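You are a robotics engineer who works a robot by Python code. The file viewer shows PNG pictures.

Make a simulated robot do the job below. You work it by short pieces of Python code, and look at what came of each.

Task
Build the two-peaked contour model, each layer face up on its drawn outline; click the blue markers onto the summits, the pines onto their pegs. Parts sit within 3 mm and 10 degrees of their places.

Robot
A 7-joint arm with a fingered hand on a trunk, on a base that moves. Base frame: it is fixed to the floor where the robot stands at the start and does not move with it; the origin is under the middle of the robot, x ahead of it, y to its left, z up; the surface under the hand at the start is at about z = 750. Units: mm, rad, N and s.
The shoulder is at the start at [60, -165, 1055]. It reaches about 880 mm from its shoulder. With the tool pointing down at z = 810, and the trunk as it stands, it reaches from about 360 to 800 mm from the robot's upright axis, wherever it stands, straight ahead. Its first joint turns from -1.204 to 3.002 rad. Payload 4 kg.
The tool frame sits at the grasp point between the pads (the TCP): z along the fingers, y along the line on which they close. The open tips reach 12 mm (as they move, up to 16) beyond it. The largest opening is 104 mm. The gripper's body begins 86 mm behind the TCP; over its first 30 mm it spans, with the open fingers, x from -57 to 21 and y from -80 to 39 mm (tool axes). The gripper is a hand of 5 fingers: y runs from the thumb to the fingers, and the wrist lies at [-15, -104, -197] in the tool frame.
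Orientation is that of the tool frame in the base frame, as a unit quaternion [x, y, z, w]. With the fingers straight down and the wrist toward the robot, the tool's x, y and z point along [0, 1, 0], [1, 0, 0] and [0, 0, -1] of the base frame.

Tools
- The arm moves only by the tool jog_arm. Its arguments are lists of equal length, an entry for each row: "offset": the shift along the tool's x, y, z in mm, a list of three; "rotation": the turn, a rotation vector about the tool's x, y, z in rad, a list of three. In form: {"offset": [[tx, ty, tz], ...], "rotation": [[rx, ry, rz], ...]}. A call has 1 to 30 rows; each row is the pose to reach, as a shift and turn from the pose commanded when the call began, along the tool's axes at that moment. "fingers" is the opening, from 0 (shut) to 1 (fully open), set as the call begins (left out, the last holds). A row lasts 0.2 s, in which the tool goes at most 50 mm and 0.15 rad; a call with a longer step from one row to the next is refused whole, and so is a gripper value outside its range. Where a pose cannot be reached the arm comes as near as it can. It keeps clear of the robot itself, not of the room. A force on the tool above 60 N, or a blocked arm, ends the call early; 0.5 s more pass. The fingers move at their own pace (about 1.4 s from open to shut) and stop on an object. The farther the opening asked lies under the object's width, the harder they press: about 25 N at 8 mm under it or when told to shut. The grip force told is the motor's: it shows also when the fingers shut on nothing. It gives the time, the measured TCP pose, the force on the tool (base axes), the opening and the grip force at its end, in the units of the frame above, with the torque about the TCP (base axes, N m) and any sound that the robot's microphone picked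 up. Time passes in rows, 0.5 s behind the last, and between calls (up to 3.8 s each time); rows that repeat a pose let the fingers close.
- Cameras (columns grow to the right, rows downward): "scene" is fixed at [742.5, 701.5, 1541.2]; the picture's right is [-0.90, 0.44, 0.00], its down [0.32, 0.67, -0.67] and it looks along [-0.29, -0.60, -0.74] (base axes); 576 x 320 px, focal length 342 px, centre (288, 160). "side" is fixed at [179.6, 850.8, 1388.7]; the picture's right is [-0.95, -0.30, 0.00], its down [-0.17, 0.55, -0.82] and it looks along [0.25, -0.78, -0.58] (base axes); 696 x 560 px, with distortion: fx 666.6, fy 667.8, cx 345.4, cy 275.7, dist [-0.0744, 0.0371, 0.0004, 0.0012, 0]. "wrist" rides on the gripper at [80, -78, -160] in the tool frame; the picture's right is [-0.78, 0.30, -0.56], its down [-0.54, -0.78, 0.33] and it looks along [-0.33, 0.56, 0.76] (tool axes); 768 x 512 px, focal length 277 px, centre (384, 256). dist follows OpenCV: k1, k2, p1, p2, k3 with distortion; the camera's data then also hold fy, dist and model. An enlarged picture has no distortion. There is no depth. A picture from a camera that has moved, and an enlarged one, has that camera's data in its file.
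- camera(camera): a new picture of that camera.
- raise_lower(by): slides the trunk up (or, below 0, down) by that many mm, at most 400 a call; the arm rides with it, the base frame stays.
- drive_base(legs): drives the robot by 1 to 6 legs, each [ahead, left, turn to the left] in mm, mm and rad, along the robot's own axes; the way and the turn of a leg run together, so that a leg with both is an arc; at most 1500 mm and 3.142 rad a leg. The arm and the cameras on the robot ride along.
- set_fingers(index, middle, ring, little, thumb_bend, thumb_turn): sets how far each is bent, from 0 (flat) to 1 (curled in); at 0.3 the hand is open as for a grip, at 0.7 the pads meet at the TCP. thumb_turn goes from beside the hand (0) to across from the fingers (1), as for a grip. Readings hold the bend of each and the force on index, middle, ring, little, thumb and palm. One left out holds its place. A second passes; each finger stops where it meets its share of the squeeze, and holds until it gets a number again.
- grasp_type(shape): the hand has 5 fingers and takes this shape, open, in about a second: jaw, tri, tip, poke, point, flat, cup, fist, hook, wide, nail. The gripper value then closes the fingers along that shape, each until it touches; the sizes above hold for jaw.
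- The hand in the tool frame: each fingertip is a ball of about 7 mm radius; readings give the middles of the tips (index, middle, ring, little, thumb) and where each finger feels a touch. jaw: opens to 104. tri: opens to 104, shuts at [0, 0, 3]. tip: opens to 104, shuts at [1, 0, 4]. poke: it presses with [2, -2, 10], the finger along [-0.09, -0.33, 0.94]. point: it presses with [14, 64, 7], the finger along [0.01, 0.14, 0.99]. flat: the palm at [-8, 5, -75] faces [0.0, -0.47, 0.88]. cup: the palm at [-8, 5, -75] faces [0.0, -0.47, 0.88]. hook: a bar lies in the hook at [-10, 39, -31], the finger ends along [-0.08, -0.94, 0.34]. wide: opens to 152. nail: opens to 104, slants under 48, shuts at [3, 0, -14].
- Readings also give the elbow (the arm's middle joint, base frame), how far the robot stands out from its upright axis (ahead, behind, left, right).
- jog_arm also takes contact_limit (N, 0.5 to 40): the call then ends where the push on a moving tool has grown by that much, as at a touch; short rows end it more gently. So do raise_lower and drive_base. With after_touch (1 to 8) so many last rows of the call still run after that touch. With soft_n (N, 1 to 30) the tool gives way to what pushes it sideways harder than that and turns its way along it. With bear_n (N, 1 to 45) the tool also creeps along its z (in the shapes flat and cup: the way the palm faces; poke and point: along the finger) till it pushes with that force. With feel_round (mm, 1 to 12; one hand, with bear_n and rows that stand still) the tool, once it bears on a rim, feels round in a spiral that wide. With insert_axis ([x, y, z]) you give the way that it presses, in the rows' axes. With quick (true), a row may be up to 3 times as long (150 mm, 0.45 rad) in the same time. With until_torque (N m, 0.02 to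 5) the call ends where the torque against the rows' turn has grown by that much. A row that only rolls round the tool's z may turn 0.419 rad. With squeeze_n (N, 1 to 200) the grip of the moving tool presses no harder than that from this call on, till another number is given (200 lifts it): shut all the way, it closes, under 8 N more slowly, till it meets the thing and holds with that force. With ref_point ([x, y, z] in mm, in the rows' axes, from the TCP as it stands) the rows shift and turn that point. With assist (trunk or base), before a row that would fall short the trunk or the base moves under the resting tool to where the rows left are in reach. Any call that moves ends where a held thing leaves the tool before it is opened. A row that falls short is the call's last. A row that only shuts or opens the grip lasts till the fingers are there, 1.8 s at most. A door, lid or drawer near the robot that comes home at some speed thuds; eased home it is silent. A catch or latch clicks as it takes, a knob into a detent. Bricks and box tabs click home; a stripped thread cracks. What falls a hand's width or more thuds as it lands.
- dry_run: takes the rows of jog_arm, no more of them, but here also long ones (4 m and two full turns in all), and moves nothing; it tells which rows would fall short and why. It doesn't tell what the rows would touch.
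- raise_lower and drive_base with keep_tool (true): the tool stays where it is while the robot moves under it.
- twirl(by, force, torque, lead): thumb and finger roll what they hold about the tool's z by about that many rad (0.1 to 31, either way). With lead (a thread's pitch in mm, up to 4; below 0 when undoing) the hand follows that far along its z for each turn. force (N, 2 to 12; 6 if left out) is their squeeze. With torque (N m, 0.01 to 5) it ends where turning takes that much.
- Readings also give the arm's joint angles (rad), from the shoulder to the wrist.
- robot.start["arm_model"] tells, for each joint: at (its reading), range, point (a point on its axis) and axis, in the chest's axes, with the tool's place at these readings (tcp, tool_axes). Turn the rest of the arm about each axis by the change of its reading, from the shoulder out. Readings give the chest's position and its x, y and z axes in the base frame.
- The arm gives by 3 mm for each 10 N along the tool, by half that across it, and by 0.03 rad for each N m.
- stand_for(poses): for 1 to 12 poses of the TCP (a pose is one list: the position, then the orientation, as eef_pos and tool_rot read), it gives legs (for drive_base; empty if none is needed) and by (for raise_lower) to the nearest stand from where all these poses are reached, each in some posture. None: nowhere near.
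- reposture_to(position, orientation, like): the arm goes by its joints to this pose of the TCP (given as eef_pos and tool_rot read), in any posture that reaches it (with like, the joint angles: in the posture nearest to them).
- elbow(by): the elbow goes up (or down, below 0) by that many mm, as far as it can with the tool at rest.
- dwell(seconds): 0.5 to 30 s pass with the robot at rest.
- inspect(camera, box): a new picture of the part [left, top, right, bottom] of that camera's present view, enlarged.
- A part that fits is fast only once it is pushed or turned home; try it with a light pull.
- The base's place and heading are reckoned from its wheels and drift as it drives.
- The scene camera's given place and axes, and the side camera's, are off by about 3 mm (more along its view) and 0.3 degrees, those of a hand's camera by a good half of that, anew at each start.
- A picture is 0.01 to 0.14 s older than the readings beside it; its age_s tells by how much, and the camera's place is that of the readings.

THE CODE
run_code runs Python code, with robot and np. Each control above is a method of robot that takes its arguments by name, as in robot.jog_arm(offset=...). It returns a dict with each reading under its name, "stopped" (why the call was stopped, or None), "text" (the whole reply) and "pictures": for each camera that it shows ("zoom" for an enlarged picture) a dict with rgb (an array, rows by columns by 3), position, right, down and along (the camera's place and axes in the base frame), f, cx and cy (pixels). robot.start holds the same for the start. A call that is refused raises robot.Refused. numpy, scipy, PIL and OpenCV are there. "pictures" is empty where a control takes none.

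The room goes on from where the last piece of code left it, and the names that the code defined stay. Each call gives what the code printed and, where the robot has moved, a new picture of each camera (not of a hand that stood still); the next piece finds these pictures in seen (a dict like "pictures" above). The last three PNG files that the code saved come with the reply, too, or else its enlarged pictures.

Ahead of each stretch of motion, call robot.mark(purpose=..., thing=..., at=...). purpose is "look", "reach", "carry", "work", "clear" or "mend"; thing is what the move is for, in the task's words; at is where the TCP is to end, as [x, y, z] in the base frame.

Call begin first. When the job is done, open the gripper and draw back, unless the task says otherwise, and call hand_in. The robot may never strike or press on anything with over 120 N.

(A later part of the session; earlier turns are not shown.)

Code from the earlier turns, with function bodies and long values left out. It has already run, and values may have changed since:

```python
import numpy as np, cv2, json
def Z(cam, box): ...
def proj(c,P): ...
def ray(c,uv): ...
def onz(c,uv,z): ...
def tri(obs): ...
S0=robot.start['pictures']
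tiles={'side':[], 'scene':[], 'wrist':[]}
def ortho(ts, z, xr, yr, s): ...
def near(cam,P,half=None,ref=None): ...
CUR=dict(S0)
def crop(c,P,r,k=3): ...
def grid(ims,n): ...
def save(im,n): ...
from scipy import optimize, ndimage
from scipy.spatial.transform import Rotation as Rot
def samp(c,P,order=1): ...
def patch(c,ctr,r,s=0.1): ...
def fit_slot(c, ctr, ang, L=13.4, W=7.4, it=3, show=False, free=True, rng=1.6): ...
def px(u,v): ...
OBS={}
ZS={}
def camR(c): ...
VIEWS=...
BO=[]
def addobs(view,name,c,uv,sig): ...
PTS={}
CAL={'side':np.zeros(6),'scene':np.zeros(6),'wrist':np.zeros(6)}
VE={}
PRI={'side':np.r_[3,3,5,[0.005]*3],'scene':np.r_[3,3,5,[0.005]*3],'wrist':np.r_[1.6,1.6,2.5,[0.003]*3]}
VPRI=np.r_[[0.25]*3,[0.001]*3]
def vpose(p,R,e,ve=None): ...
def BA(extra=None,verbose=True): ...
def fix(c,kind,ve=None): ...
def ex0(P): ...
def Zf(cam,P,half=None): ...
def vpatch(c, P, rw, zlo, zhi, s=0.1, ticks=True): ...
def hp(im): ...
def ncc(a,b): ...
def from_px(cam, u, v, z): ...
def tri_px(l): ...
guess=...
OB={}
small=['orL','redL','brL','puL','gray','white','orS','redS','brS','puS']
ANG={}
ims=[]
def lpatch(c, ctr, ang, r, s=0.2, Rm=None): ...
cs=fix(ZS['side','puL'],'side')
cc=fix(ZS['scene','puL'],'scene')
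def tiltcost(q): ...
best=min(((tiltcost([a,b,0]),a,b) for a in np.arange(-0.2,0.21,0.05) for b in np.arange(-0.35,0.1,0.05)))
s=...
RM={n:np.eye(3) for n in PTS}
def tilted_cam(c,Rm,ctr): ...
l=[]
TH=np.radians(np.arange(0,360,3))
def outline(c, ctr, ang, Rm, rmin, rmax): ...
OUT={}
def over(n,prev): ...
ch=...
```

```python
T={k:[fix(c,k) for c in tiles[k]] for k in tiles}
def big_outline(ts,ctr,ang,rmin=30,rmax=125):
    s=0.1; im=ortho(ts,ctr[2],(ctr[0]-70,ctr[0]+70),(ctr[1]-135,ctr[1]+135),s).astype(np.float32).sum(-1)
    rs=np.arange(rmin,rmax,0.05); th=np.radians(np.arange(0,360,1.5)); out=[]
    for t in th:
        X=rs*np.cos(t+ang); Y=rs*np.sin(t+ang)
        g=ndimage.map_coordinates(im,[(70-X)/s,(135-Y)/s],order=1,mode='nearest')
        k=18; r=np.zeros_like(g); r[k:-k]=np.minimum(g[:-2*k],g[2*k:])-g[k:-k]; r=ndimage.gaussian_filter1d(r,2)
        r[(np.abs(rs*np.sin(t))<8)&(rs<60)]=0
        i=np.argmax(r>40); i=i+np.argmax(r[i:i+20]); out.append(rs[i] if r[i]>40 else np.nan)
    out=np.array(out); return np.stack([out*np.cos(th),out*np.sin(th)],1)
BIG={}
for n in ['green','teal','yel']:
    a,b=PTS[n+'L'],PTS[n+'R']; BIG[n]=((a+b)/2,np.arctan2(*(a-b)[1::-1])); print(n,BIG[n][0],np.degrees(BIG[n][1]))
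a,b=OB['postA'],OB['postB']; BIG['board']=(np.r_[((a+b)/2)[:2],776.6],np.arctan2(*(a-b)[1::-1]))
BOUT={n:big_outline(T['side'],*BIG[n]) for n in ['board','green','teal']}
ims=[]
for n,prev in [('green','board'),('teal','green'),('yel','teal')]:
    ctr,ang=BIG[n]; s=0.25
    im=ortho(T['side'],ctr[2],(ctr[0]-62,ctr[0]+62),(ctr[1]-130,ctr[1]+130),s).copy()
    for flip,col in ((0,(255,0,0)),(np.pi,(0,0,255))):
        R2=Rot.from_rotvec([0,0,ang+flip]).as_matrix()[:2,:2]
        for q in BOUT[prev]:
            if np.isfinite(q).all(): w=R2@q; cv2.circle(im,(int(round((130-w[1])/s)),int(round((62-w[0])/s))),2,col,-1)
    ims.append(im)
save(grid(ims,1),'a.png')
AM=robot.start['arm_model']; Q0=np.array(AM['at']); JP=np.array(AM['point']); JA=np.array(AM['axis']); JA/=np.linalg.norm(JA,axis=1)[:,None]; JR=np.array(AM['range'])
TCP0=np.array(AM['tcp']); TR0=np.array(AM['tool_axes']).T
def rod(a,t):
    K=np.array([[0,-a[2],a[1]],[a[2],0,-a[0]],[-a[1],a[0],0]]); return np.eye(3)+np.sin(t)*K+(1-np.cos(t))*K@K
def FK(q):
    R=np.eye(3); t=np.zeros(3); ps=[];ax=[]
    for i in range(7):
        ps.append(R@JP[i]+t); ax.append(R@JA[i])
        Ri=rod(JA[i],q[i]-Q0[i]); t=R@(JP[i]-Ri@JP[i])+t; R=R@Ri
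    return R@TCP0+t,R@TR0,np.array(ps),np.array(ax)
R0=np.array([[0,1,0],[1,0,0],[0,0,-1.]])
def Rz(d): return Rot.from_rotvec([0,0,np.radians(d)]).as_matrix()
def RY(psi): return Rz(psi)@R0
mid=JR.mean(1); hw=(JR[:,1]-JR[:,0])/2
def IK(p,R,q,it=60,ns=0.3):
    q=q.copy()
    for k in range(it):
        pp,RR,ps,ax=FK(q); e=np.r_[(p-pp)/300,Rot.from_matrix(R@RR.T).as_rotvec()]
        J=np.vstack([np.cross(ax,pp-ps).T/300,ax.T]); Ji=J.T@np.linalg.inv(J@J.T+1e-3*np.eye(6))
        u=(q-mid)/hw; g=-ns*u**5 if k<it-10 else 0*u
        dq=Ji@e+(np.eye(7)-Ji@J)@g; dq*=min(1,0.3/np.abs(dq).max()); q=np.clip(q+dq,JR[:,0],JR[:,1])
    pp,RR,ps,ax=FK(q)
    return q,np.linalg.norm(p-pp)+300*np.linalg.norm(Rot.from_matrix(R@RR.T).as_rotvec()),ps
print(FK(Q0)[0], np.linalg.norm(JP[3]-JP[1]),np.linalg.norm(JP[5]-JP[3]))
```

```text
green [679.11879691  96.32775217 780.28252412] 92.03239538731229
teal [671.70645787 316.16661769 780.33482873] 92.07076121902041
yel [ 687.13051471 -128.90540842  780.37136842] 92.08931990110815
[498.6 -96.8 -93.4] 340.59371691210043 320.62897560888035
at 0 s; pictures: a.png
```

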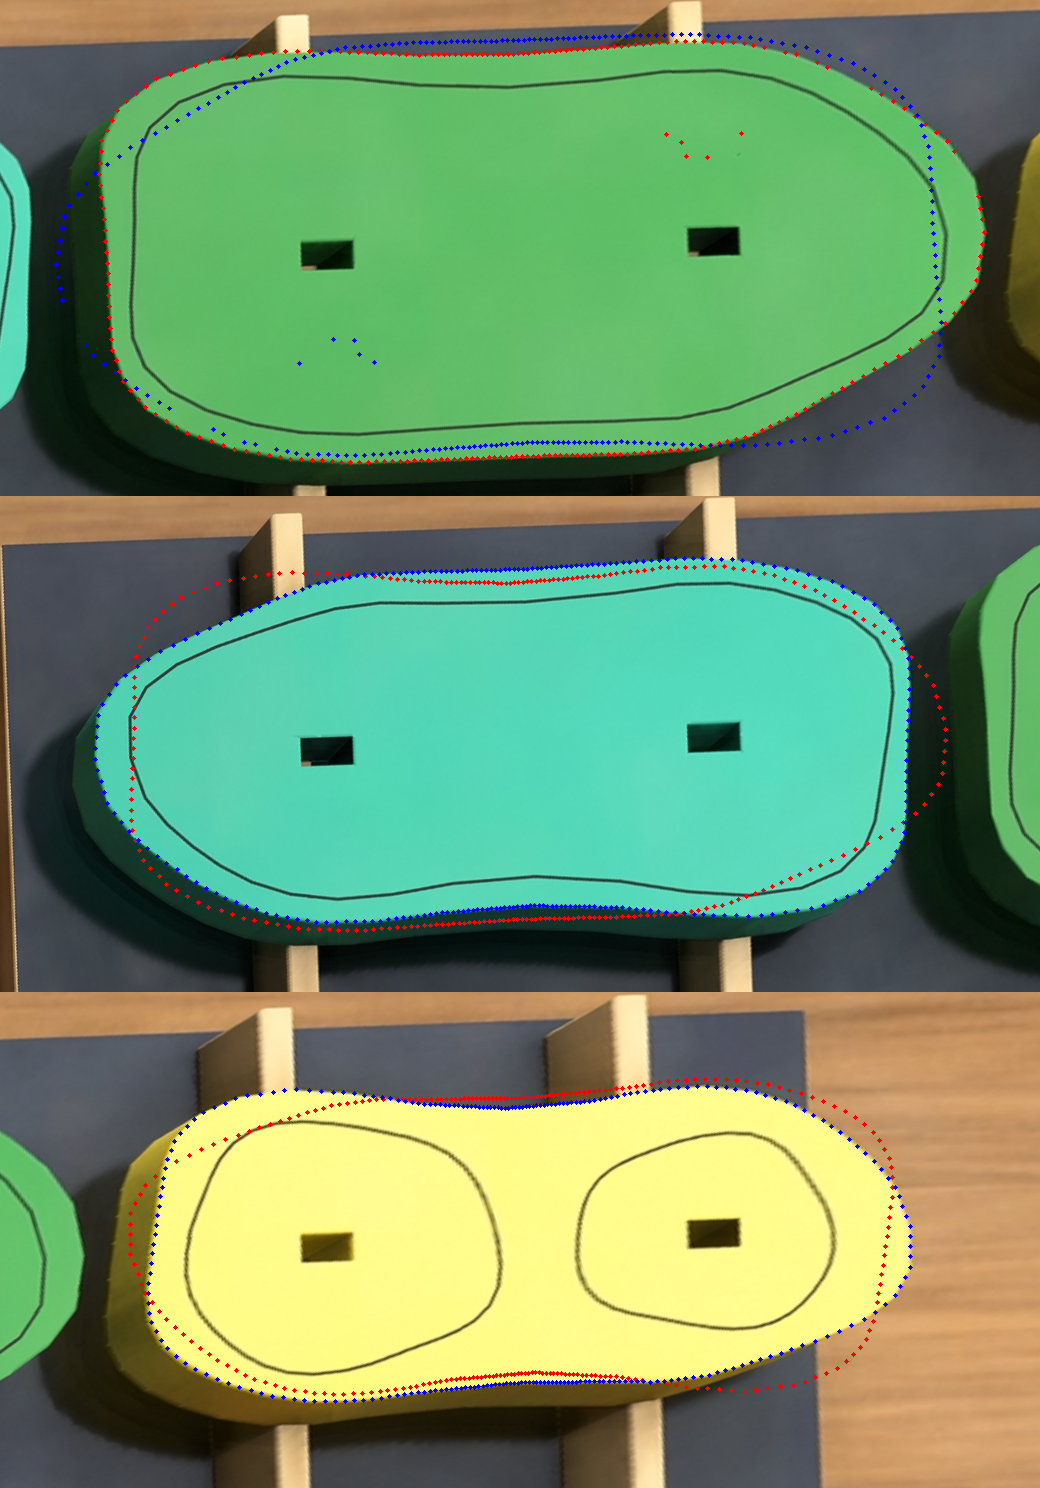

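```python
CH0=np.array([3.1,-2.0,1055.6])
def sweep(P,dx,dy,dz,step=10):
    p=np.array(P,float)-CH0-[dx,dy,dz]
    # seed at a heading pointing away from the shoulder
    ps0=int(round(np.degrees(np.arctan2(p[1]+163,p[0]-57))/step)*step)+20
    q,e,_=IK(p,RY(ps0),np.array([1.1,0.6,-0.6,1.9,0.8,-1.6,0.9]),120)
    if e>1: return None
    out={ps0:q}
    for sg in (1,-1):
        qq=q; a=ps0
        while abs(a)<300:
            a+=sg*step; qq,e,_=IK(p,RY(a),qq,40)
            if e>1: break
            out[a]=qq
    return out
LOC={'mid':[403,83,790],'midHi':[403,83,880],'A':[401,131,870],'B':[404,35,850],'green':[679,96,780],'teal':[672,316,780],'yel':[687,-129,780],'orL':[387,346,776],'brL':[589,-206,770],'puL':[481,274,772],'orS':[584,-63,770],'brS':[548,289,770],'peg4':[329,138,790],'pine5':[311,391,775]}
import time
t=time.time()
for dy,dz in [(0,0),(0,150),(150,0),(150,150),(250,100)]:
    s=''
    for n,P in LOC.items():
        o=sweep(P,0,dy,dz,15); s+=f' {n}:'+('-' if o is None else f'{min(o)}..{max(o)}')
    print(dy,dz,s,round(time.time()-t))
```

```text
0 0  mid:-70..260 midHi:-85..260 A:-85..260 B:-85..260 green:-55..80 teal:- yel:-100..95 orL:20..125 brL:-130..170 puL:-10..140 orS:-115..185 brS:-10..110 peg4:-40..275 pine5:65..110 6
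0 150  mid:-55..260 midHi:-55..260 A:-70..260 B:-55..260 green:-40..65 teal:- yel:-85..65 orL:20..110 brL:-145..125 puL:-10..110 orS:-130..140 brS:5..80 peg4:-40..275 pine5:50..95 12
150 0  mid:-70..260 midHi:-85..245 A:-85..260 B:-85..245 green:-85..95 teal:-25..80 yel:-115..65 orL:-55..230 brL:-160..110 puL:-85..230 orS:-130..185 brS:-85..155 peg4:- pine5:-10..200 19
150 150  mid:-85..260 midHi:-70..260 A:-55..260 B:-70..245 green:-70..80 teal:-10..50 yel:-85..50 orL:-40..200 brL:-145..80 puL:-55..185 orS:-160..125 brS:-70..125 peg4:-85..290 pine5:-10..185 28
250 100  mid:-85..245 midHi:-85..245 A:-70..245 B:-85..230 green:-100..80 teal:-55..80 yel:-85..35 orL:-40..260 brL:-130..65 puL:-85..230 orS:-160..110 brS:-115..200 peg4:20..290 pine5:-25..275 36
at 0 s; pictures: none, as the robot has not moved
```

```python
ST=robot.start
def cur():
    return np.array(ST['eef_pos'],float),Rot.from_quat(ST['tool_rot']).as_matrix()
def rel(poses,base=None):
    p,R=base or cur()
    return [list(map(float,R.T@(np.array(P)-p))) for P,_ in poses],[list(map(float,Rot.from_matrix(R.T@Q).as_rotvec())) for _,Q in poses]
def dry(seq,sh=(0,0,0)):
    poses=[];last=None
    for P,psi in seq:
        P=np.array(P,float)-sh
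        if last is not None and abs(psi-last[1])>80:
            n=int(np.ceil(abs(psi-last[1])/80))
            for k in range(1,n): poses.append((last[0]+(P-last[0])*k/n,RY(last[1]+(psi-last[1])*k/n)))
        poses.append((P,RY(psi))); last=(P,psi)
    o,r=rel(poses); return robot.dry_run(offset=o,rotation=r)
s0=([503,100,959],0)
tests={'green':[([679,96,780],2),([679,96,880],2),([403,83,880],2),([403,83,787],2)],
'teal':[([672,316,780],2),([672,316,880],2),([403,83,880],182),([403,83,795],182)],
'yel':[([687,-129,780],2),([687,-129,880],2),([403,83,880],2),([403,83,800],2)],
'orL':[([387,346,880],96),([387,346,780],96),([387,346,880],96),([401,131,880],182),([401,131,810],182)],
'brL':[([589,-206,770],9),([589,-206,880],9),([401,131,880],182),([401,131,820],182)],
'brS':[([548,289,880],-90),([548,289,770],-90),([548,289,880],-90),([404,35,880],96),([404,35,820],96)],
'puL':[([481,274,880],95),([481,274,775],95),([481,274,880],95),([401,131,880],2),([401,131,830],2)],
'puS':[([361,-118,780],2),([361,-118,880],2),([404,35,880],2),([404,35,830],2)],
'pegs':[([400,138,860],90),([329,138,790],90),([332,205,790],90),([331,72,790],90),([311,391,860],90),([311,391,775],90)],
}
for n,t in tests.items():
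    r=dry([s0]+t,(0,200,0)); print(n,'|',r['text'])
```

```text
green | would fall short: row 4, 5 (row 4: joint 4 at its end (1 is at the shoulder); short by 4.0 mm and 0.0 rad; another posture of the arm reaches the last pose; with assist the robot looks for a place from which the rows are in reach)
fingertips at the last pose, as now bent (base frame): [[460.0, -108.0, 784.0], [461.0, -125.0, 783.0], [462.0, -142.0, 787.0], [460.0, -157.0, 806.0], [343.0, -118.0, 785.0]]
teal | would fall short: row 6, 7 (row 6: joint 3, 7 at its end (1 is at the shoulder); short by 25.0 mm and 1.03 rad; another posture of the arm reaches the last pose; with assist the robot looks for a place from which the rows are in reach)
fingertips at the last pose, as now bent (base frame): [[344.0, -124.0, 792.0], [343.0, -107.0, 791.0], [342.0, -90.0, 795.0], [343.0, -75.0, 814.0], [461.0, -114.0, 793.0]]
yel | would fall short: row 4 (row 4: joint 4 at its end (1 is at the shoulder); short by 5.0 mm and 0.0 rad; another posture of the arm reaches the last pose; with assist the robot looks for a place from which the rows are in reach)
fingertips at the last pose, as now bent (base frame): [[460.0, -108.0, 797.0], [461.0, -125.0, 796.0], [462.0, -142.0, 800.0], [460.0, -157.0, 819.0], [343.0, -118.0, 798.0]]
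orL | would fall short: row 7, 8 (row 7: joint 3, 7 at its end (1 is at the shoulder); short by 21.0 mm and 0.995 rad; another posture of the arm reaches the last pose; with assist the robot looks for a place from which the rows are in reach)
fingertips at the last pose, as now bent (base frame): [[342.0, -76.0, 807.0], [341.0, -59.0, 806.0], [340.0, -42.0, 810.0], [341.0, -27.0, 829.0], [459.0, -66.0, 808.0]]
brL | would fall short: row 6, 7 (row 6: joint 3, 7 at its end (1 is at the shoulder); short by 25.0 mm and 1.03 rad; another posture of the arm reaches the last pose; with assist the robot looks for a place from which the rows are in reach)
fingertips at the last pose, as now bent (base frame): [[342.0, -76.0, 817.0], [341.0, -59.0, 816.0], [340.0, -42.0, 820.0], [341.0, -27.0, 839.0], [459.0, -66.0, 818.0]]
brS | every row is in reach
fingertips at the last pose, as now bent (base frame): [[391.0, -107.0, 817.0], [408.0, -104.0, 816.0], [425.0, -102.0, 820.0], [440.0, -103.0, 839.0], [409.0, -223.0, 818.0]]
puL | every row is in reach
fingertips at the last pose, as now bent (base frame): [[458.0, -60.0, 827.0], [459.0, -77.0, 826.0], [460.0, -94.0, 830.0], [458.0, -109.0, 849.0], [341.0, -70.0, 828.0]]
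puS | would fall short: row 4, 5 (row 4: joint 4 at its end (1 is at the shoulder); short by 99.0 mm and 0.0 rad; the last pose is in reach with the trunk moved by 50.0 mm; with assist the robot looks for a place from which the rows are in reach)
fingertips at the last pose, as now bent (base frame): [[461.0, -156.0, 827.0], [462.0, -173.0, 826.0], [463.0, -190.0, 830.0], [461.0, -205.0, 849.0], [344.0, -166.0, 828.0]]
pegs | every row is in reach
fingertips at the last pose, as now bent (base frame): [[304.0, 250.0, 771.0], [321.0, 251.0, 770.0], [338.0, 251.0, 774.0], [353.0, 249.0, 793.0], [310.0, 133.0, 772.0]]
at 0 s; pictures: scene, wrist, side
```

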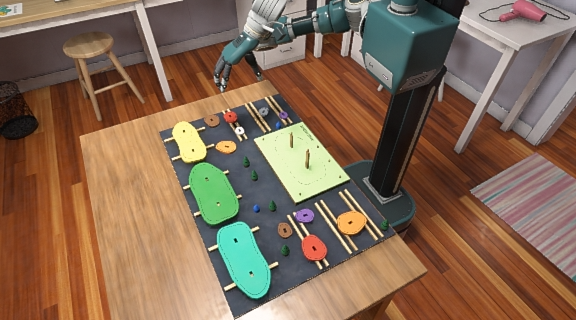

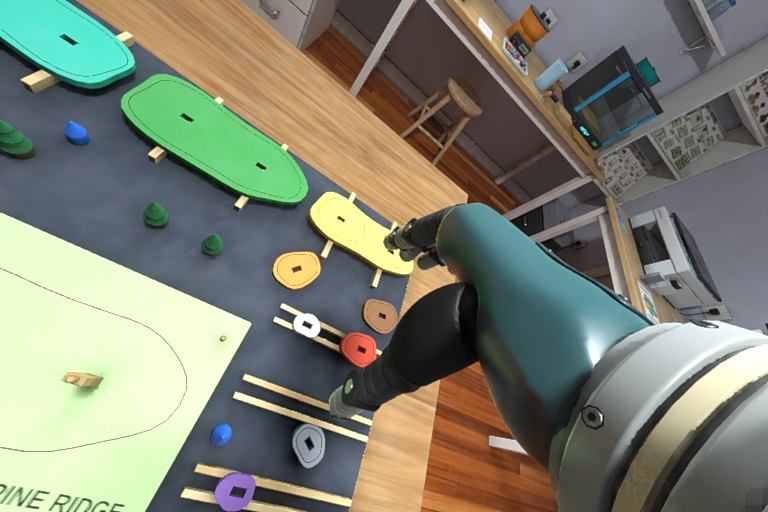

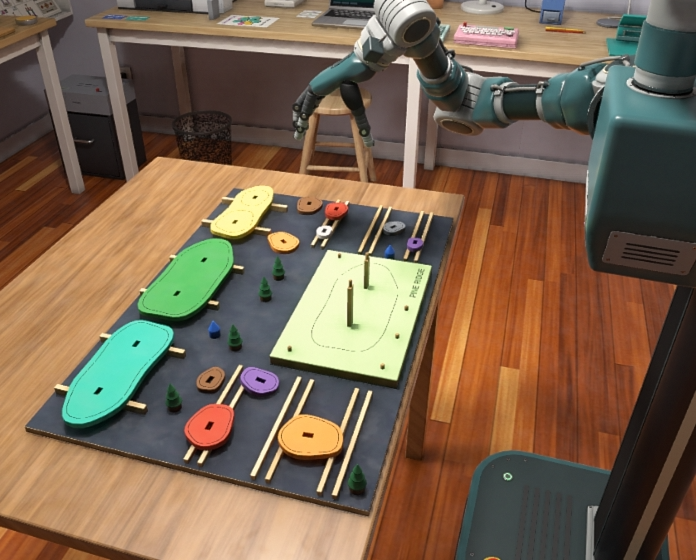

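```python
import re
def firstshort(r):
    m=re.search(r'would fall short: row (\d+)',r['text']); 
    if not m: return None,''
    return int(m.group(1)),re.search(r'\(row \d+: ([^;(]*)',r['text']).group(1)
def yawrange(P,sh,psi0=20,step=12,n=22):
    out=[]
    for sg in (1,-1):
        seq=[([550,sh[1]-80,900+sh[2]*0.5],0),(P,psi0)]+[(P,psi0+sg*step*k) for k in range(1,n)]
        r=dry(seq,sh); k,why=firstshort(r)
        out.append((seq[-1][1],'') if k is None else (seq[k-2][1] if k>2 else None,why))
    return out
r=dry([s0]); print(r.keys())
for dy,dz in [(0,0),(0,150),(100,0),(100,150),(200,0),(200,100),(200,200),(200,300),(150,-100),(300,100)]:
    print(dy,dz,yawrange([403,83,870],(0,dy,dz)))
o=sweep([403,83,870],0,200,100,30)
for k in sorted(o): print(k,np.round(o[k],2))
```

```text
dict_keys(['stopped', 'text', 'every row is in reach', 'fingertips at the last pose, as now bent (base frame)', 'pictures'])
0 0 [(176, "the arm would meet the robot's body"), (-112, "the arm would meet the robot's body")]
0 150 [(176, 'joint 2, 7 at its end '), (-76, 'joint 6, 7 at its end ')]
100 0 [(176, 'joint 3, 7 at its end '), (-112, 'joint 3, 7 at its end ')]
100 150 [(176, 'joint 6, 7 at its end '), (-76, 'joint 6, 7 at its end ')]
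200 0 [(176, 'joint 4 at its end '), (8, 'joint 4 at its end ')]
200 100 [(176, 'joint 6, 7 at its end '), (-76, 'joint 6, 7 at its end ')]
200 200 [(176, 'joint 6, 7 at its end '), (-88, 'joint 6, 7 at its end ')]
200 300 [(176, "the arm would meet the robot's body"), (-100, "the arm would meet the robot's body")]
150 -100 [(176, 'joint 3, 7 at its end '), (-124, 'joint 3, 7 at its end ')]
300 100 [(176, 'joint 6, 7 at its end '), (-100, 'joint 6, 7 at its end ')]
-70 [ 1.7   0.53 -2.02  2.2   1.28 -1.82  2.9 ]
-40 [ 1.51  0.72 -1.86  2.37  0.85 -1.84  2.36]
-10 [ 1.07  0.95 -1.42  2.46  0.54 -1.66  1.6 ]
20 [ 0.83  1.12 -1.13  2.44  0.68 -1.24  0.96]
50 [ 0.87  1.2  -1.13  2.31  1.12 -0.94  0.23]
80 [ 0.9   1.14 -1.09  2.13  1.6  -1.03 -0.56]
110 [ 0.99  1.   -1.12  1.95  1.84 -1.32 -1.11]
140 [ 1.21  0.87 -1.36  1.8   1.98 -1.53 -1.56]
170 [ 1.42  0.73 -1.63  1.73  2.03 -1.68 -1.97]
200 [ 1.56  0.6  -1.82  1.75  1.97 -1.78 -2.35]
230 [ 1.67  0.51 -1.96  1.85  1.83 -1.8  -2.71]
at 0 s; pictures: scene, wrist, side
```

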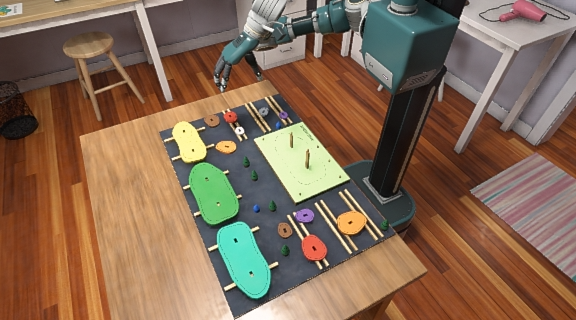

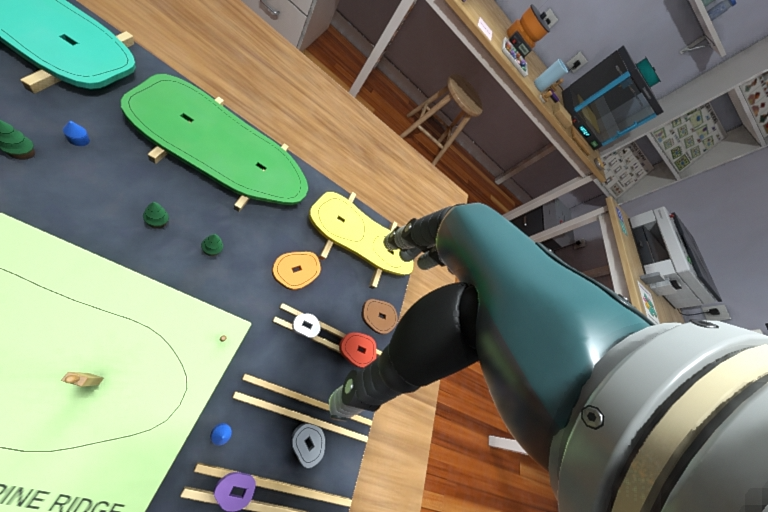

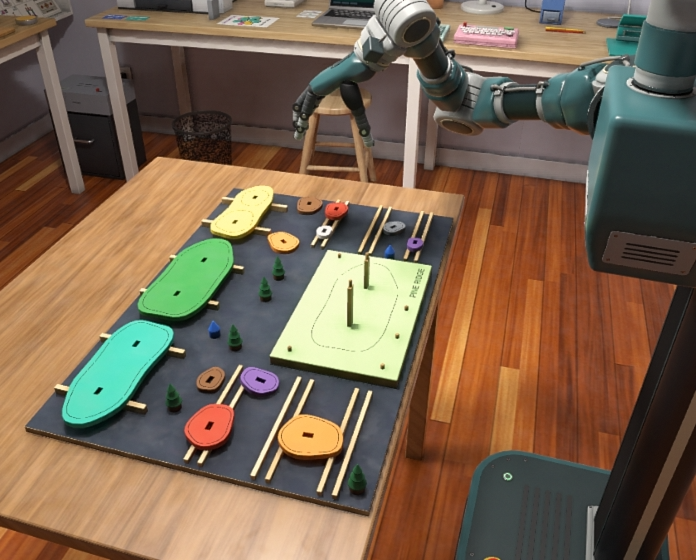

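```python
def rel(poses,base=None):
    p,R=base or cur(); off=[];rot=[];last=np.zeros(3)
    for P,Q in poses:
        off.append([float(a) for a in R.T@(np.array(P)-p)])
        v=Rot.from_matrix(R.T@Q).as_rotvec(); n=np.linalg.norm(v)
        if n>1e-6:
            c=[v+k*2*np.pi*v/n for k in (-1,0,1)]; v=min(c,key=lambda w:np.linalg.norm(w-last))
        last=v; rot.append([float(a) for a in v])
    return off,rot
for dy,dz in [(0,0),(150,0),(150,100),(200,100),(250,100),(300,100),(250,50)]:
    print(dy,dz,yawrange([403,83,870],(0,dy,dz)))
for sh in [(0,200,100),(0,250,100),(0,160,80)]:
  print('==',sh)
  for n,t in tests.items():
    r=dry([([503,sh[1]-101,959+sh[2]],0)]+t,sh); print(n,'|',r['text'].split('\n')[0][:150])
```

```text
0 0 [(260, 'joint 6, 7 at its end '), (-112, "the arm would meet the robot's body")]
150 0 [(260, 'joint 6, 7 at its end '), (-112, 'joint 3, 7 at its end ')]
150 100 [(260, 'joint 7 at its end '), (-76, 'joint 6, 7 at its end ')]
200 100 [(260, 'joint 7 at its end '), (-76, 'joint 6, 7 at its end ')]
250 100 [(248, 'joint 7 at its end '), (-88, 'joint 6, 7 at its end ')]
300 100 [(236, 'joint 7 at its end '), (-100, 'joint 6, 7 at its end ')]
250 50 [(248, 'joint 6, 7 at its end '), (8, 'joint 4 at its end ')]
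== (0, 200, 100)
green | every row is in reach
teal | every row is in reach
yel | every row is in reach
orL | every row is in reach
brL | every row is in reach
brS | every row is in reach
puL | every row is in reach
puS | every row is in reach
pegs | every row is in reach
== (0, 250, 100)
green | every row is in reach
teal | every row is in reach
yel | every row is in reach
orL | every row is in reach
brL | every row is in reach
brS | every row is in reach
puL | every row is in reach
puS | every row is in reach
pegs | every row is in reach
== (0, 160, 80)
green | every row is in reach
teal | every row is in reach
yel | every row is in reach
orL | every row is in reach
brL | every row is in reach
brS | every row is in reach
puL | every row is in reach
puS | would fall short: row 4 (row 4: joint 4 at its end (1 is at the shoulder); short by 156.0 mm and 0.0 rad; another posture of the arm reaches the last 
pegs | every row is in reach
at 0 s; pictures: scene, wrist, side
```

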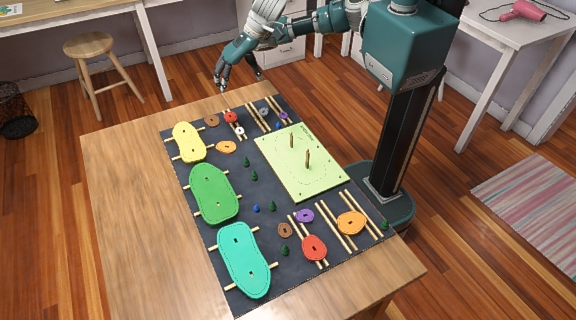

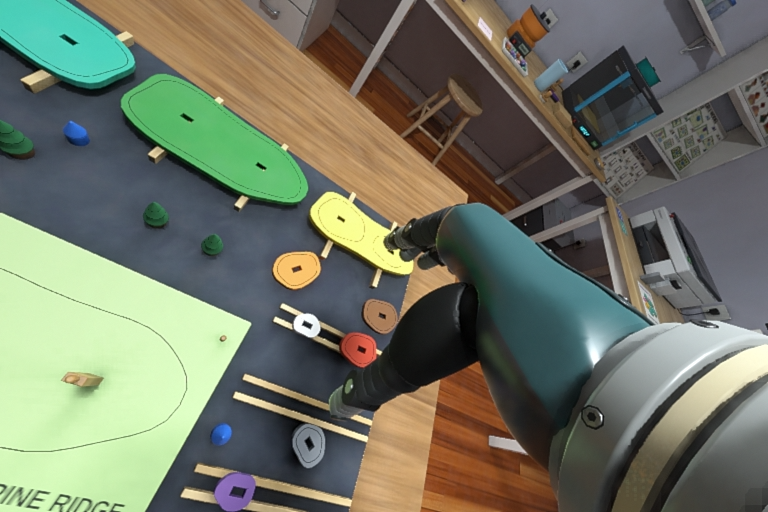

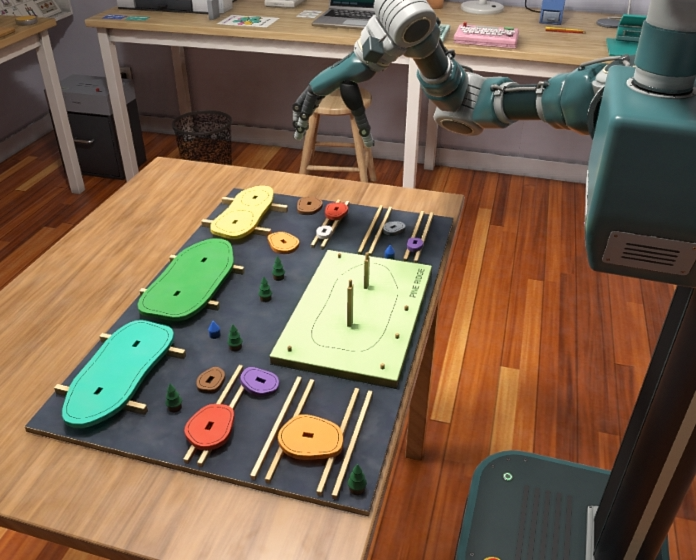

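```python
def upd(r,show=True):
    global ST
    ST=r
    for k,v in r.get('pictures',{}).items():
        if k in('side','scene','wrist'): CUR[k]=v
    if show:
        p,R=cur(); y=R[:,1]
        print('t',r['time_s'],'pos',p,'psi',round(np.degrees(np.arctan2(y[1],y[0])),2),'zax',np.round(R[:,2],4),'F',r['force'],'w',r['width'],'gf',r['gripper_force'],'stop',r['stopped'],{k:r[k] for k in r if 'sound' in k or 'heard' in k})
    return r
robot.mark(purpose='reach',thing='green layer (the lowest)',at=[679,96,782])
r=upd(robot.drive_base(legs=[[0,200,0]]))
r=upd(robot.raise_lower(by=110,keep_tool=True))
print(r['text'])
```

```text
t 2.0 pos [501.7  95.  957.8] psi 0.0 zax [-0.0014  0.0014 -1.    ] F [-0.2, 0.5, -0.1] w 103.8 gf 0.1 stop None {}
t 4.4 pos [501.8  95.5 957.4] psi 0.0 zax [-0.0014  0.0014 -1.    ] F [0.6, -0.4, -0.1] w 103.8 gf 0.0 stop None {}
time_s: 4.4
eef_pos: [501.8, 95.5, 957.4]
tool_rot: [0.707, 0.707, 0.0, -0.001]
force: [0.6, -0.4, -0.1]
torque: [-0.02, 0.03, -0.05]
width: 103.8
gripper_force: 0.0
shape: jaw
bend: [0.3, 0.3, 0.3, 0.3, 0.3, 0.97]
finger forces: [0.1, 0.0, 0.0, 0.0, 0.1, 0.0]
fingertips: [[6.2, 58.2, 2.9], [-10.5, 58.7, 3.8], [-26.8, 59.4, 0.6], [-43.1, 57.2, -19.2], [0.4, -58.9, 2.0]]
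joint angles: [0.887, 0.679, -0.78, 2.182, 0.665, -1.794, 0.976]
elbow: [281.6, -170.8, 1000.8]
trunk travel left (down, up): [-660.0, 250.0]
robot x, y, heading: [-1.5, 200.7, -0.004]
stands out: [580.0, 240.0, 240.0, 448.0]
chest position: [1.5, 192.9, 1162.5]
chest axes: [[1.0, -0.0013, -0.0024], [0.0013, 1.0, 0.0023], [0.0024, -0.0023, 1.0]]
at 4 s; pictures: scene, wrist, side
```

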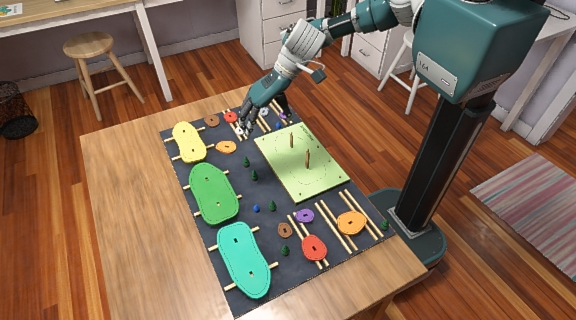

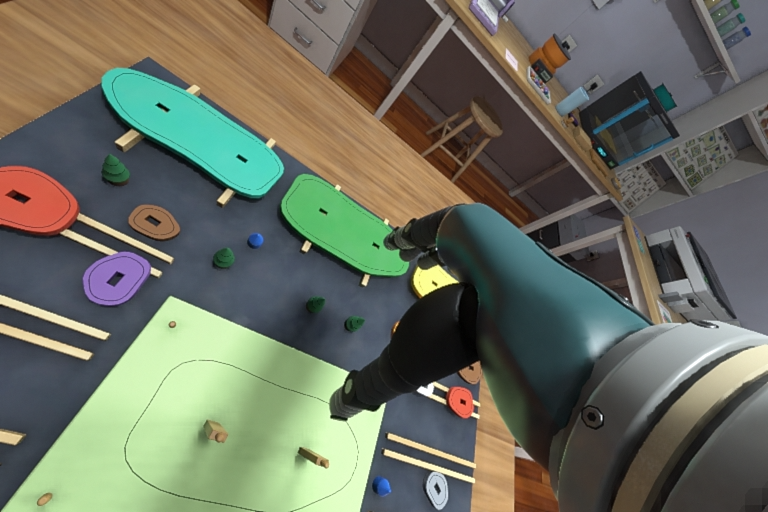

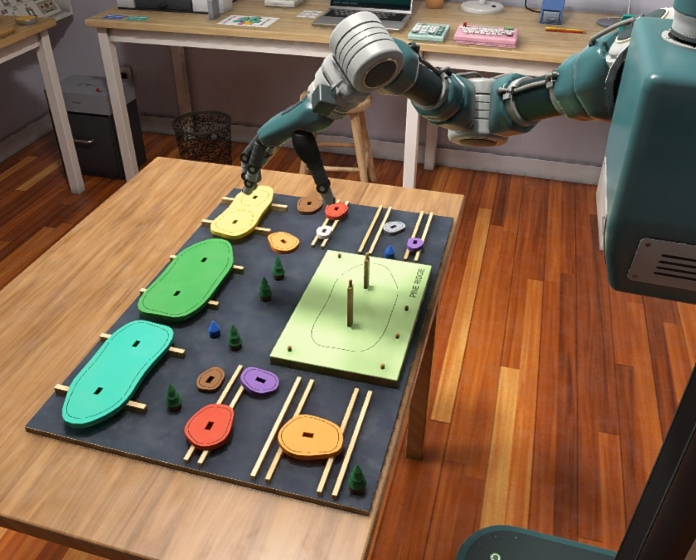

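```python
def BA(extra=None,verbose=True):
    names=sorted({o[1] for o in BO}); wv=sorted({o[0] for o in BO if VIEWS[o[0]]['kind']=='wrist'})
    ks=['side','scene','wrist']
    x0=np.concatenate([CAL[k] for k in ks]+[VE.get(v,np.zeros(6)) for v in wv]+[PTS[n] for n in names])
    ni={n:i for i,n in enumerate(names)}; no=18+6*len(wv)
    byv={}
    for o in BO: byv.setdefault(o[0],[]).append(o)
    byv={v:(np.array([ni[o[1]] for o in l]),np.array([o[2] for o in l]),np.array([o[3] for o in l])) for v,l in byv.items()}
    def res(x,det=False):
        cal={k:x[6*i:6*i+6] for i,k in enumerate(ks)}; ve={v:x[18+6*i:24+6*i] for i,v in enumerate(wv)}; P=x[no:].reshape(-1,3)
        r=[cal[k]/PRI[k] for k in ks]+[ve[v]/VIEWS[v].get('pri',VPRI) for v in wv]; D={}
        for v,(idx,xy,sg) in byv.items():
            V=VIEWS[v]; p,R=vpose(V['p'],V['R'],cal[V['kind']],ve.get(v))
            q=(P[idx]-p)@R; e=(q[:,:2]/q[:,2:]-xy)
            r.append((e/sg[:,None]).ravel())
            if det: D[v]=[(names[i],np.round(ee*zz,2)) for i,ee,zz in zip(idx,e,q[:,2])]
        if extra: r.append(extra({n:P[i] for n,i in ni.items()}))
        return D if det else np.concatenate(r)
    s=optimize.least_squares(res,x0,x_scale='jac',loss='soft_l1',f_scale=2.5,max_nfev=40)
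    x=s.x
    for i,k in enumerate(ks): CAL[k]=x[6*i:6*i+6]
    for i,v in enumerate(wv): VE[v]=x[18+6*i:24+6*i]
    for n,i in ni.items(): PTS[n]=x[no+3*i:no+3*i+3]
    C=np.linalg.inv(s.jac.T@s.jac); sd=np.sqrt(np.diag(C))
    if verbose:
        print('cost',round(s.cost,1),'n',len(s.fun))
        for i,k in enumerate(ks): print(k,np.round(CAL[k][:3],2),np.round(np.degrees(CAL[k][3:]),3),'sd',np.round(sd[6*i:6*i+3],2))
        D=res(x,True)
        for v,l in D.items(): print(v,len(l),'rms',np.round(np.sqrt(np.mean([e**2 for _,e in l])),3),[(n,e) for n,e in l if np.abs(e).max()>0.3],*( (np.round(VE[v][:3],2),np.round(VE[v][3:],4)) if v in VE else ()))
    return {n:sd[no+3*i:no+3*i+3] for n,i in ni.items()}
VIEWS['w0']['pri']=np.r_[4,4,0.5,0.002,0.002,0.008]
PRI['side']=np.r_[4,4,5,[0.006]*3]; PRI['scene']=PRI['side']
def inview(c,P,m=15):
    uv=proj(c,P)[0]; h,w=c['rgb'].shape[:2]
    return (np.array(P)-c['position'])@c['along']>0 and m<uv[0]<w-m and m<uv[1]<h-m
def add_wrist(names,vid,rng=3.0):
    c0=CUR['wrist']; VIEWS[vid]=dict(kind='wrist',p=c0['position'],R=camR(c0)); ims=[]
    for n in names:
        if not inview(c0,PTS[n]): continue
        c=near('wrist',PTS[n]); cf=tilted_cam(fix(c,'wrist'),RM.get(n,np.eye(3)),PTS[n])
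        try:
            # coarse centring by the dark patch
            im=patch(cf,PTS[n],14,0.2).astype(float); ref=np.median(im[45:95,45:95].reshape(-1,3),0); ref=np.median(im.reshape(-1,3),0)
            m=(np.linalg.norm(im-ref,axis=-1)>35).astype(np.float32)
            g=np.arange(-70,71)*0.2; Y,X=np.meshgrid(-g,-g); a=ANG[n]; u=X*np.cos(a)+Y*np.sin(a); v=-X*np.sin(a)+Y*np.cos(a)
            k=np.where((abs(u)<6.5)&(abs(v)<3.5),1.0,np.where((abs(u)<8.5)&(abs(v)<5.5),-1.0,0))[20:-20,20:-20].astype(np.float32)
            cc=cv2.filter2D(m,-1,k); cc[np.hypot(X,Y)>rng*2.5]=-1e9; i,j=np.unravel_index(cc.argmax(),cc.shape)
            f=fit_slot(cf,PTS[n]+[X[i,j],Y[i,j],0],ANG[n],13.1,7.1,show=True)
        except Exception as e: print(n,'fail'); continue
        ok=f['rms']<0.12 and abs(f['L']-13.1)<0.45 and abs(f['W']-7.1)<0.35
        print(n,np.round(f['c']-PTS[n],2)[:2],round(np.degrees(f['ang']-ANG[n]),2),round(f['L'],2),round(f['W'],2),round(f['rms'],2),ok); ims.append(f['im'])
        if ok: addobs(vid,n,c,proj(cf,f['c'])[0],0.5)
    return ims
ims=add_wrist(['tealL','tealR','greenL','greenR','redL','puL','brS','redS','gray'],'w1')
sd=BA(ex0)
def tips_world(st=None):
    st=st or ST; R=Rot.from_quat(st['tool_rot']).as_matrix(); return np.array(st['eef_pos'])+np.array(st['fingertips'])@R.T
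def tipview(cam,idx=(0,1,2,4),half=None,ctr=None):
    TW=tips_world(); c=Zf(cam,TW[list(idx)].mean(0) if ctr is None else ctr,half); im=c['rgb'].copy()
    for P in TW:
        d=P-c['position']; d/=np.linalg.norm(d); a=np.cross(d,[0.3,0.2,1]); a/=np.linalg.norm(a); b=np.cross(d,a)
        t=np.linspace(0,2*np.pi,40)[:,None]
        for q in proj(c,P+7*(np.cos(t)*a+np.sin(t)*b)): cv2.circle(im,(int(q[0]),int(q[1])),1,(255,0,255),-1)
    return im
save(grid([tipview('side'),tipview('scene'),tipview('wrist',(0,)),tipview('wrist',(4,))],2),'a.png')
```

```text
tealR fail
greenL fail
greenR fail
redS fail
gray [ 3.98 11.72] 47.39 41.36 2.61 0.19 False
cost 2.1 n 118
side [-1.5  -2.42 -1.4 ] [ 0.108  0.079 -0.022] sd [2.85 2.15 3.58]
scene [ 1.96 -0.27  0.24] [-0.048  0.018 -0.044] sd [2.84 2.4  3.48]
wrist [-0.16  0.14  0.87] [ 0.107 -0.036  0.09 ] sd [1.51 1.56 2.25]
side 16 rms 0.02 []
scene 16 rms 0.03 []
w0 10 rms 0.013 [] [ 0.26 -0.42 -0.04] [ 0.0008 -0.0007  0.0003]
at 4 s; pictures: a.png
```

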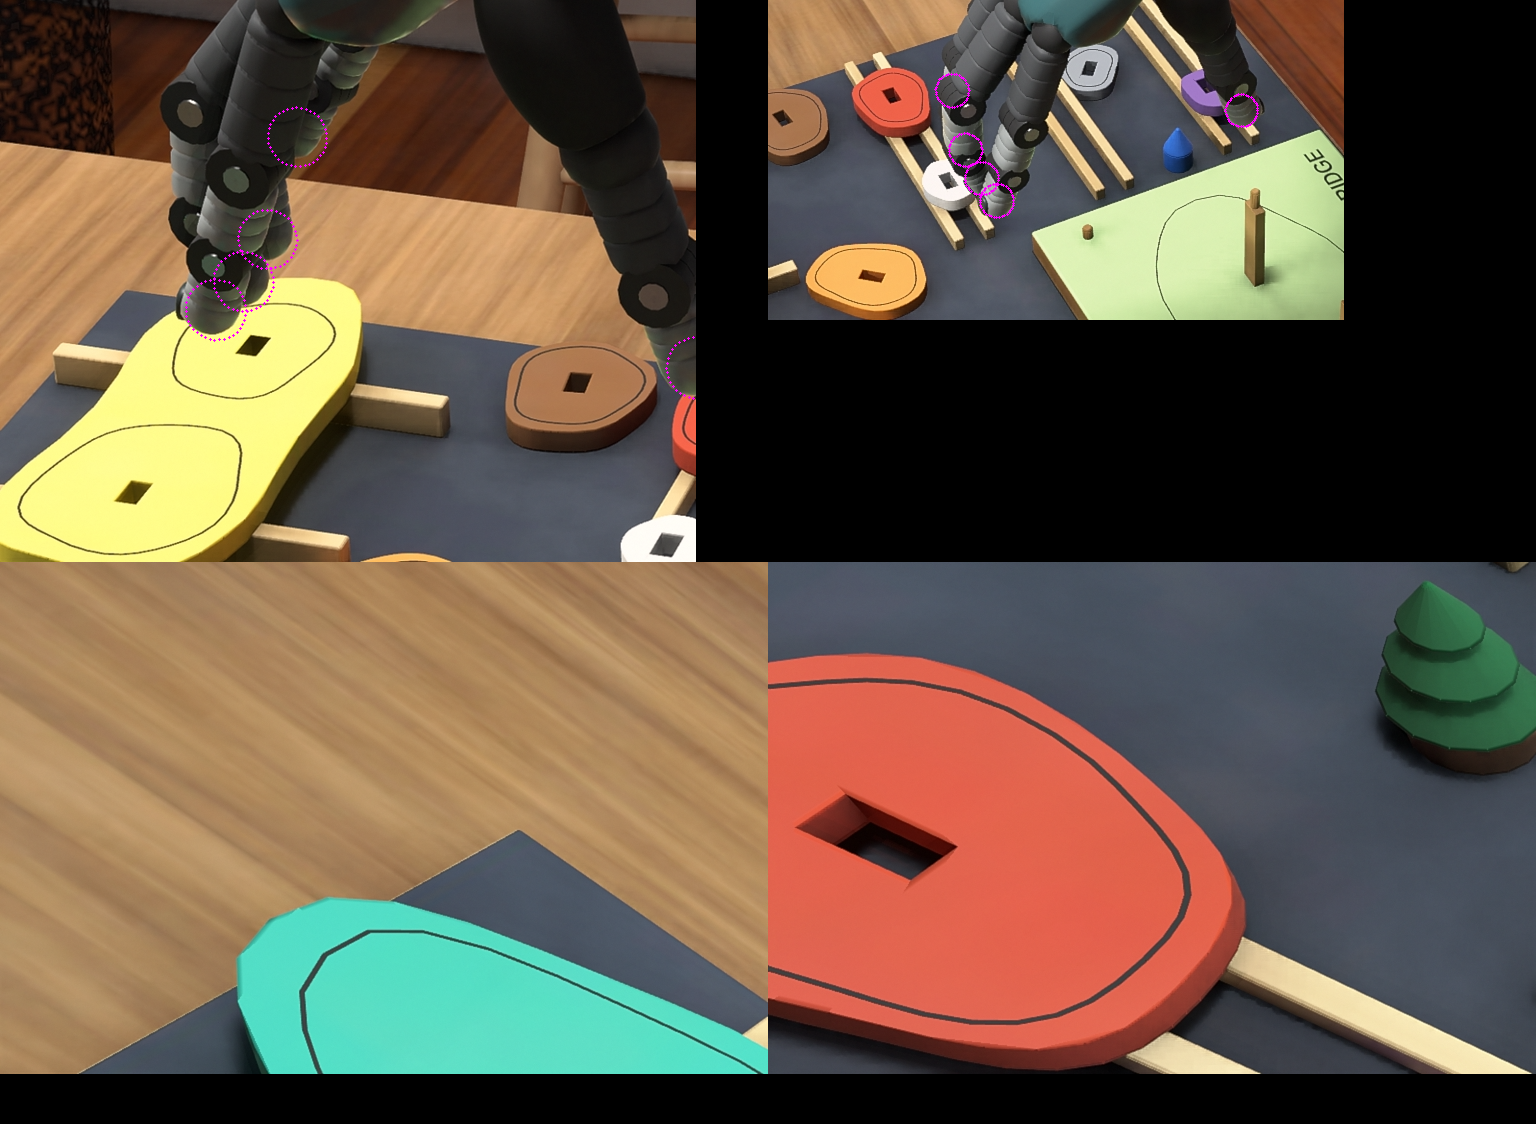

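```python
def refresh():
    r=robot.camera(camera='wrist'); CUR['wrist']=r['pictures']['wrist']; return r
r=refresh(); print(r.keys())
ims=add_wrist(['tealL','tealR','greenL','greenR','redL','puL','brS','redS','gray'],'w1')
sd=BA(ex0)
save(grid([tipview('side',(4,)),tipview('scene'),tipview('wrist',(0,)),tipview('wrist',(4,))],2),'a.png')
for n in ['greenL','greenR','white','orS']: print(n,np.round(PTS[n],2),np.round(sd[n],2))
```

```text
dict_keys(['stopped', 'text', 'taken', 'pictures'])
tealL [-2.62 -2.47] -0.15 12.99 7.01 0.03 True
tealR [-2.39 -1.89] 0.16 13.02 7.01 0.02 True
greenL [-2.17 -1.51] -0.31 13.01 7.13 0.05 True
greenR [-1.9  -1.34] -0.07 12.97 7.03 0.04 True
redL [-1.92 -2.33] 0.31 13.04 7.12 0.02 True
puL [-1.72 -1.82] 0.04 13.09 7.15 0.02 True
brS [-1.98 -2.03] 0.16 13.12 7.12 0.02 True
redS [-1.16 -1.85] 0.22 13.11 7.12 0.03 True
gray [-1.23 -2.09] 0.43 13.09 7.13 0.03 True
cost 4.0 n 142
side [-0.44 -2.26 -1.23] [ 0.11   0.075 -0.037] sd [2.05 1.87 3.46]
scene [ 2.13 -0.66  0.59] [-0.045  0.014 -0.058] sd [2.17 1.89 3.38]
wrist [-0.17 -0.08  1.04] [ 0.166 -0.055  0.184] sd [1.45 1.5  2.15]
side 16 rms 0.021 []
scene 16 rms 0.038 []
w0 10 rms 0.012 [] [-0.6  -1.82 -0.43] [-0.0006  0.0006  0.0012]
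w1 9 rms 0.013 [] [0.01 0.01 0.09] [ 0.0005 -0.0004 -0.0001]
greenL [677.07 143.45 779.8 ] [2.25 1.82 2.84]
greenR [680.55  46.66 779.8 ] [2.33 2.09 2.84]
white [ 523.13 -108.45  775.94] [2.12 2.61 2.85]
orS [583.66 -64.33 767.88] [2.18 2.44 2.88]
at 4 s; pictures: a.png
```

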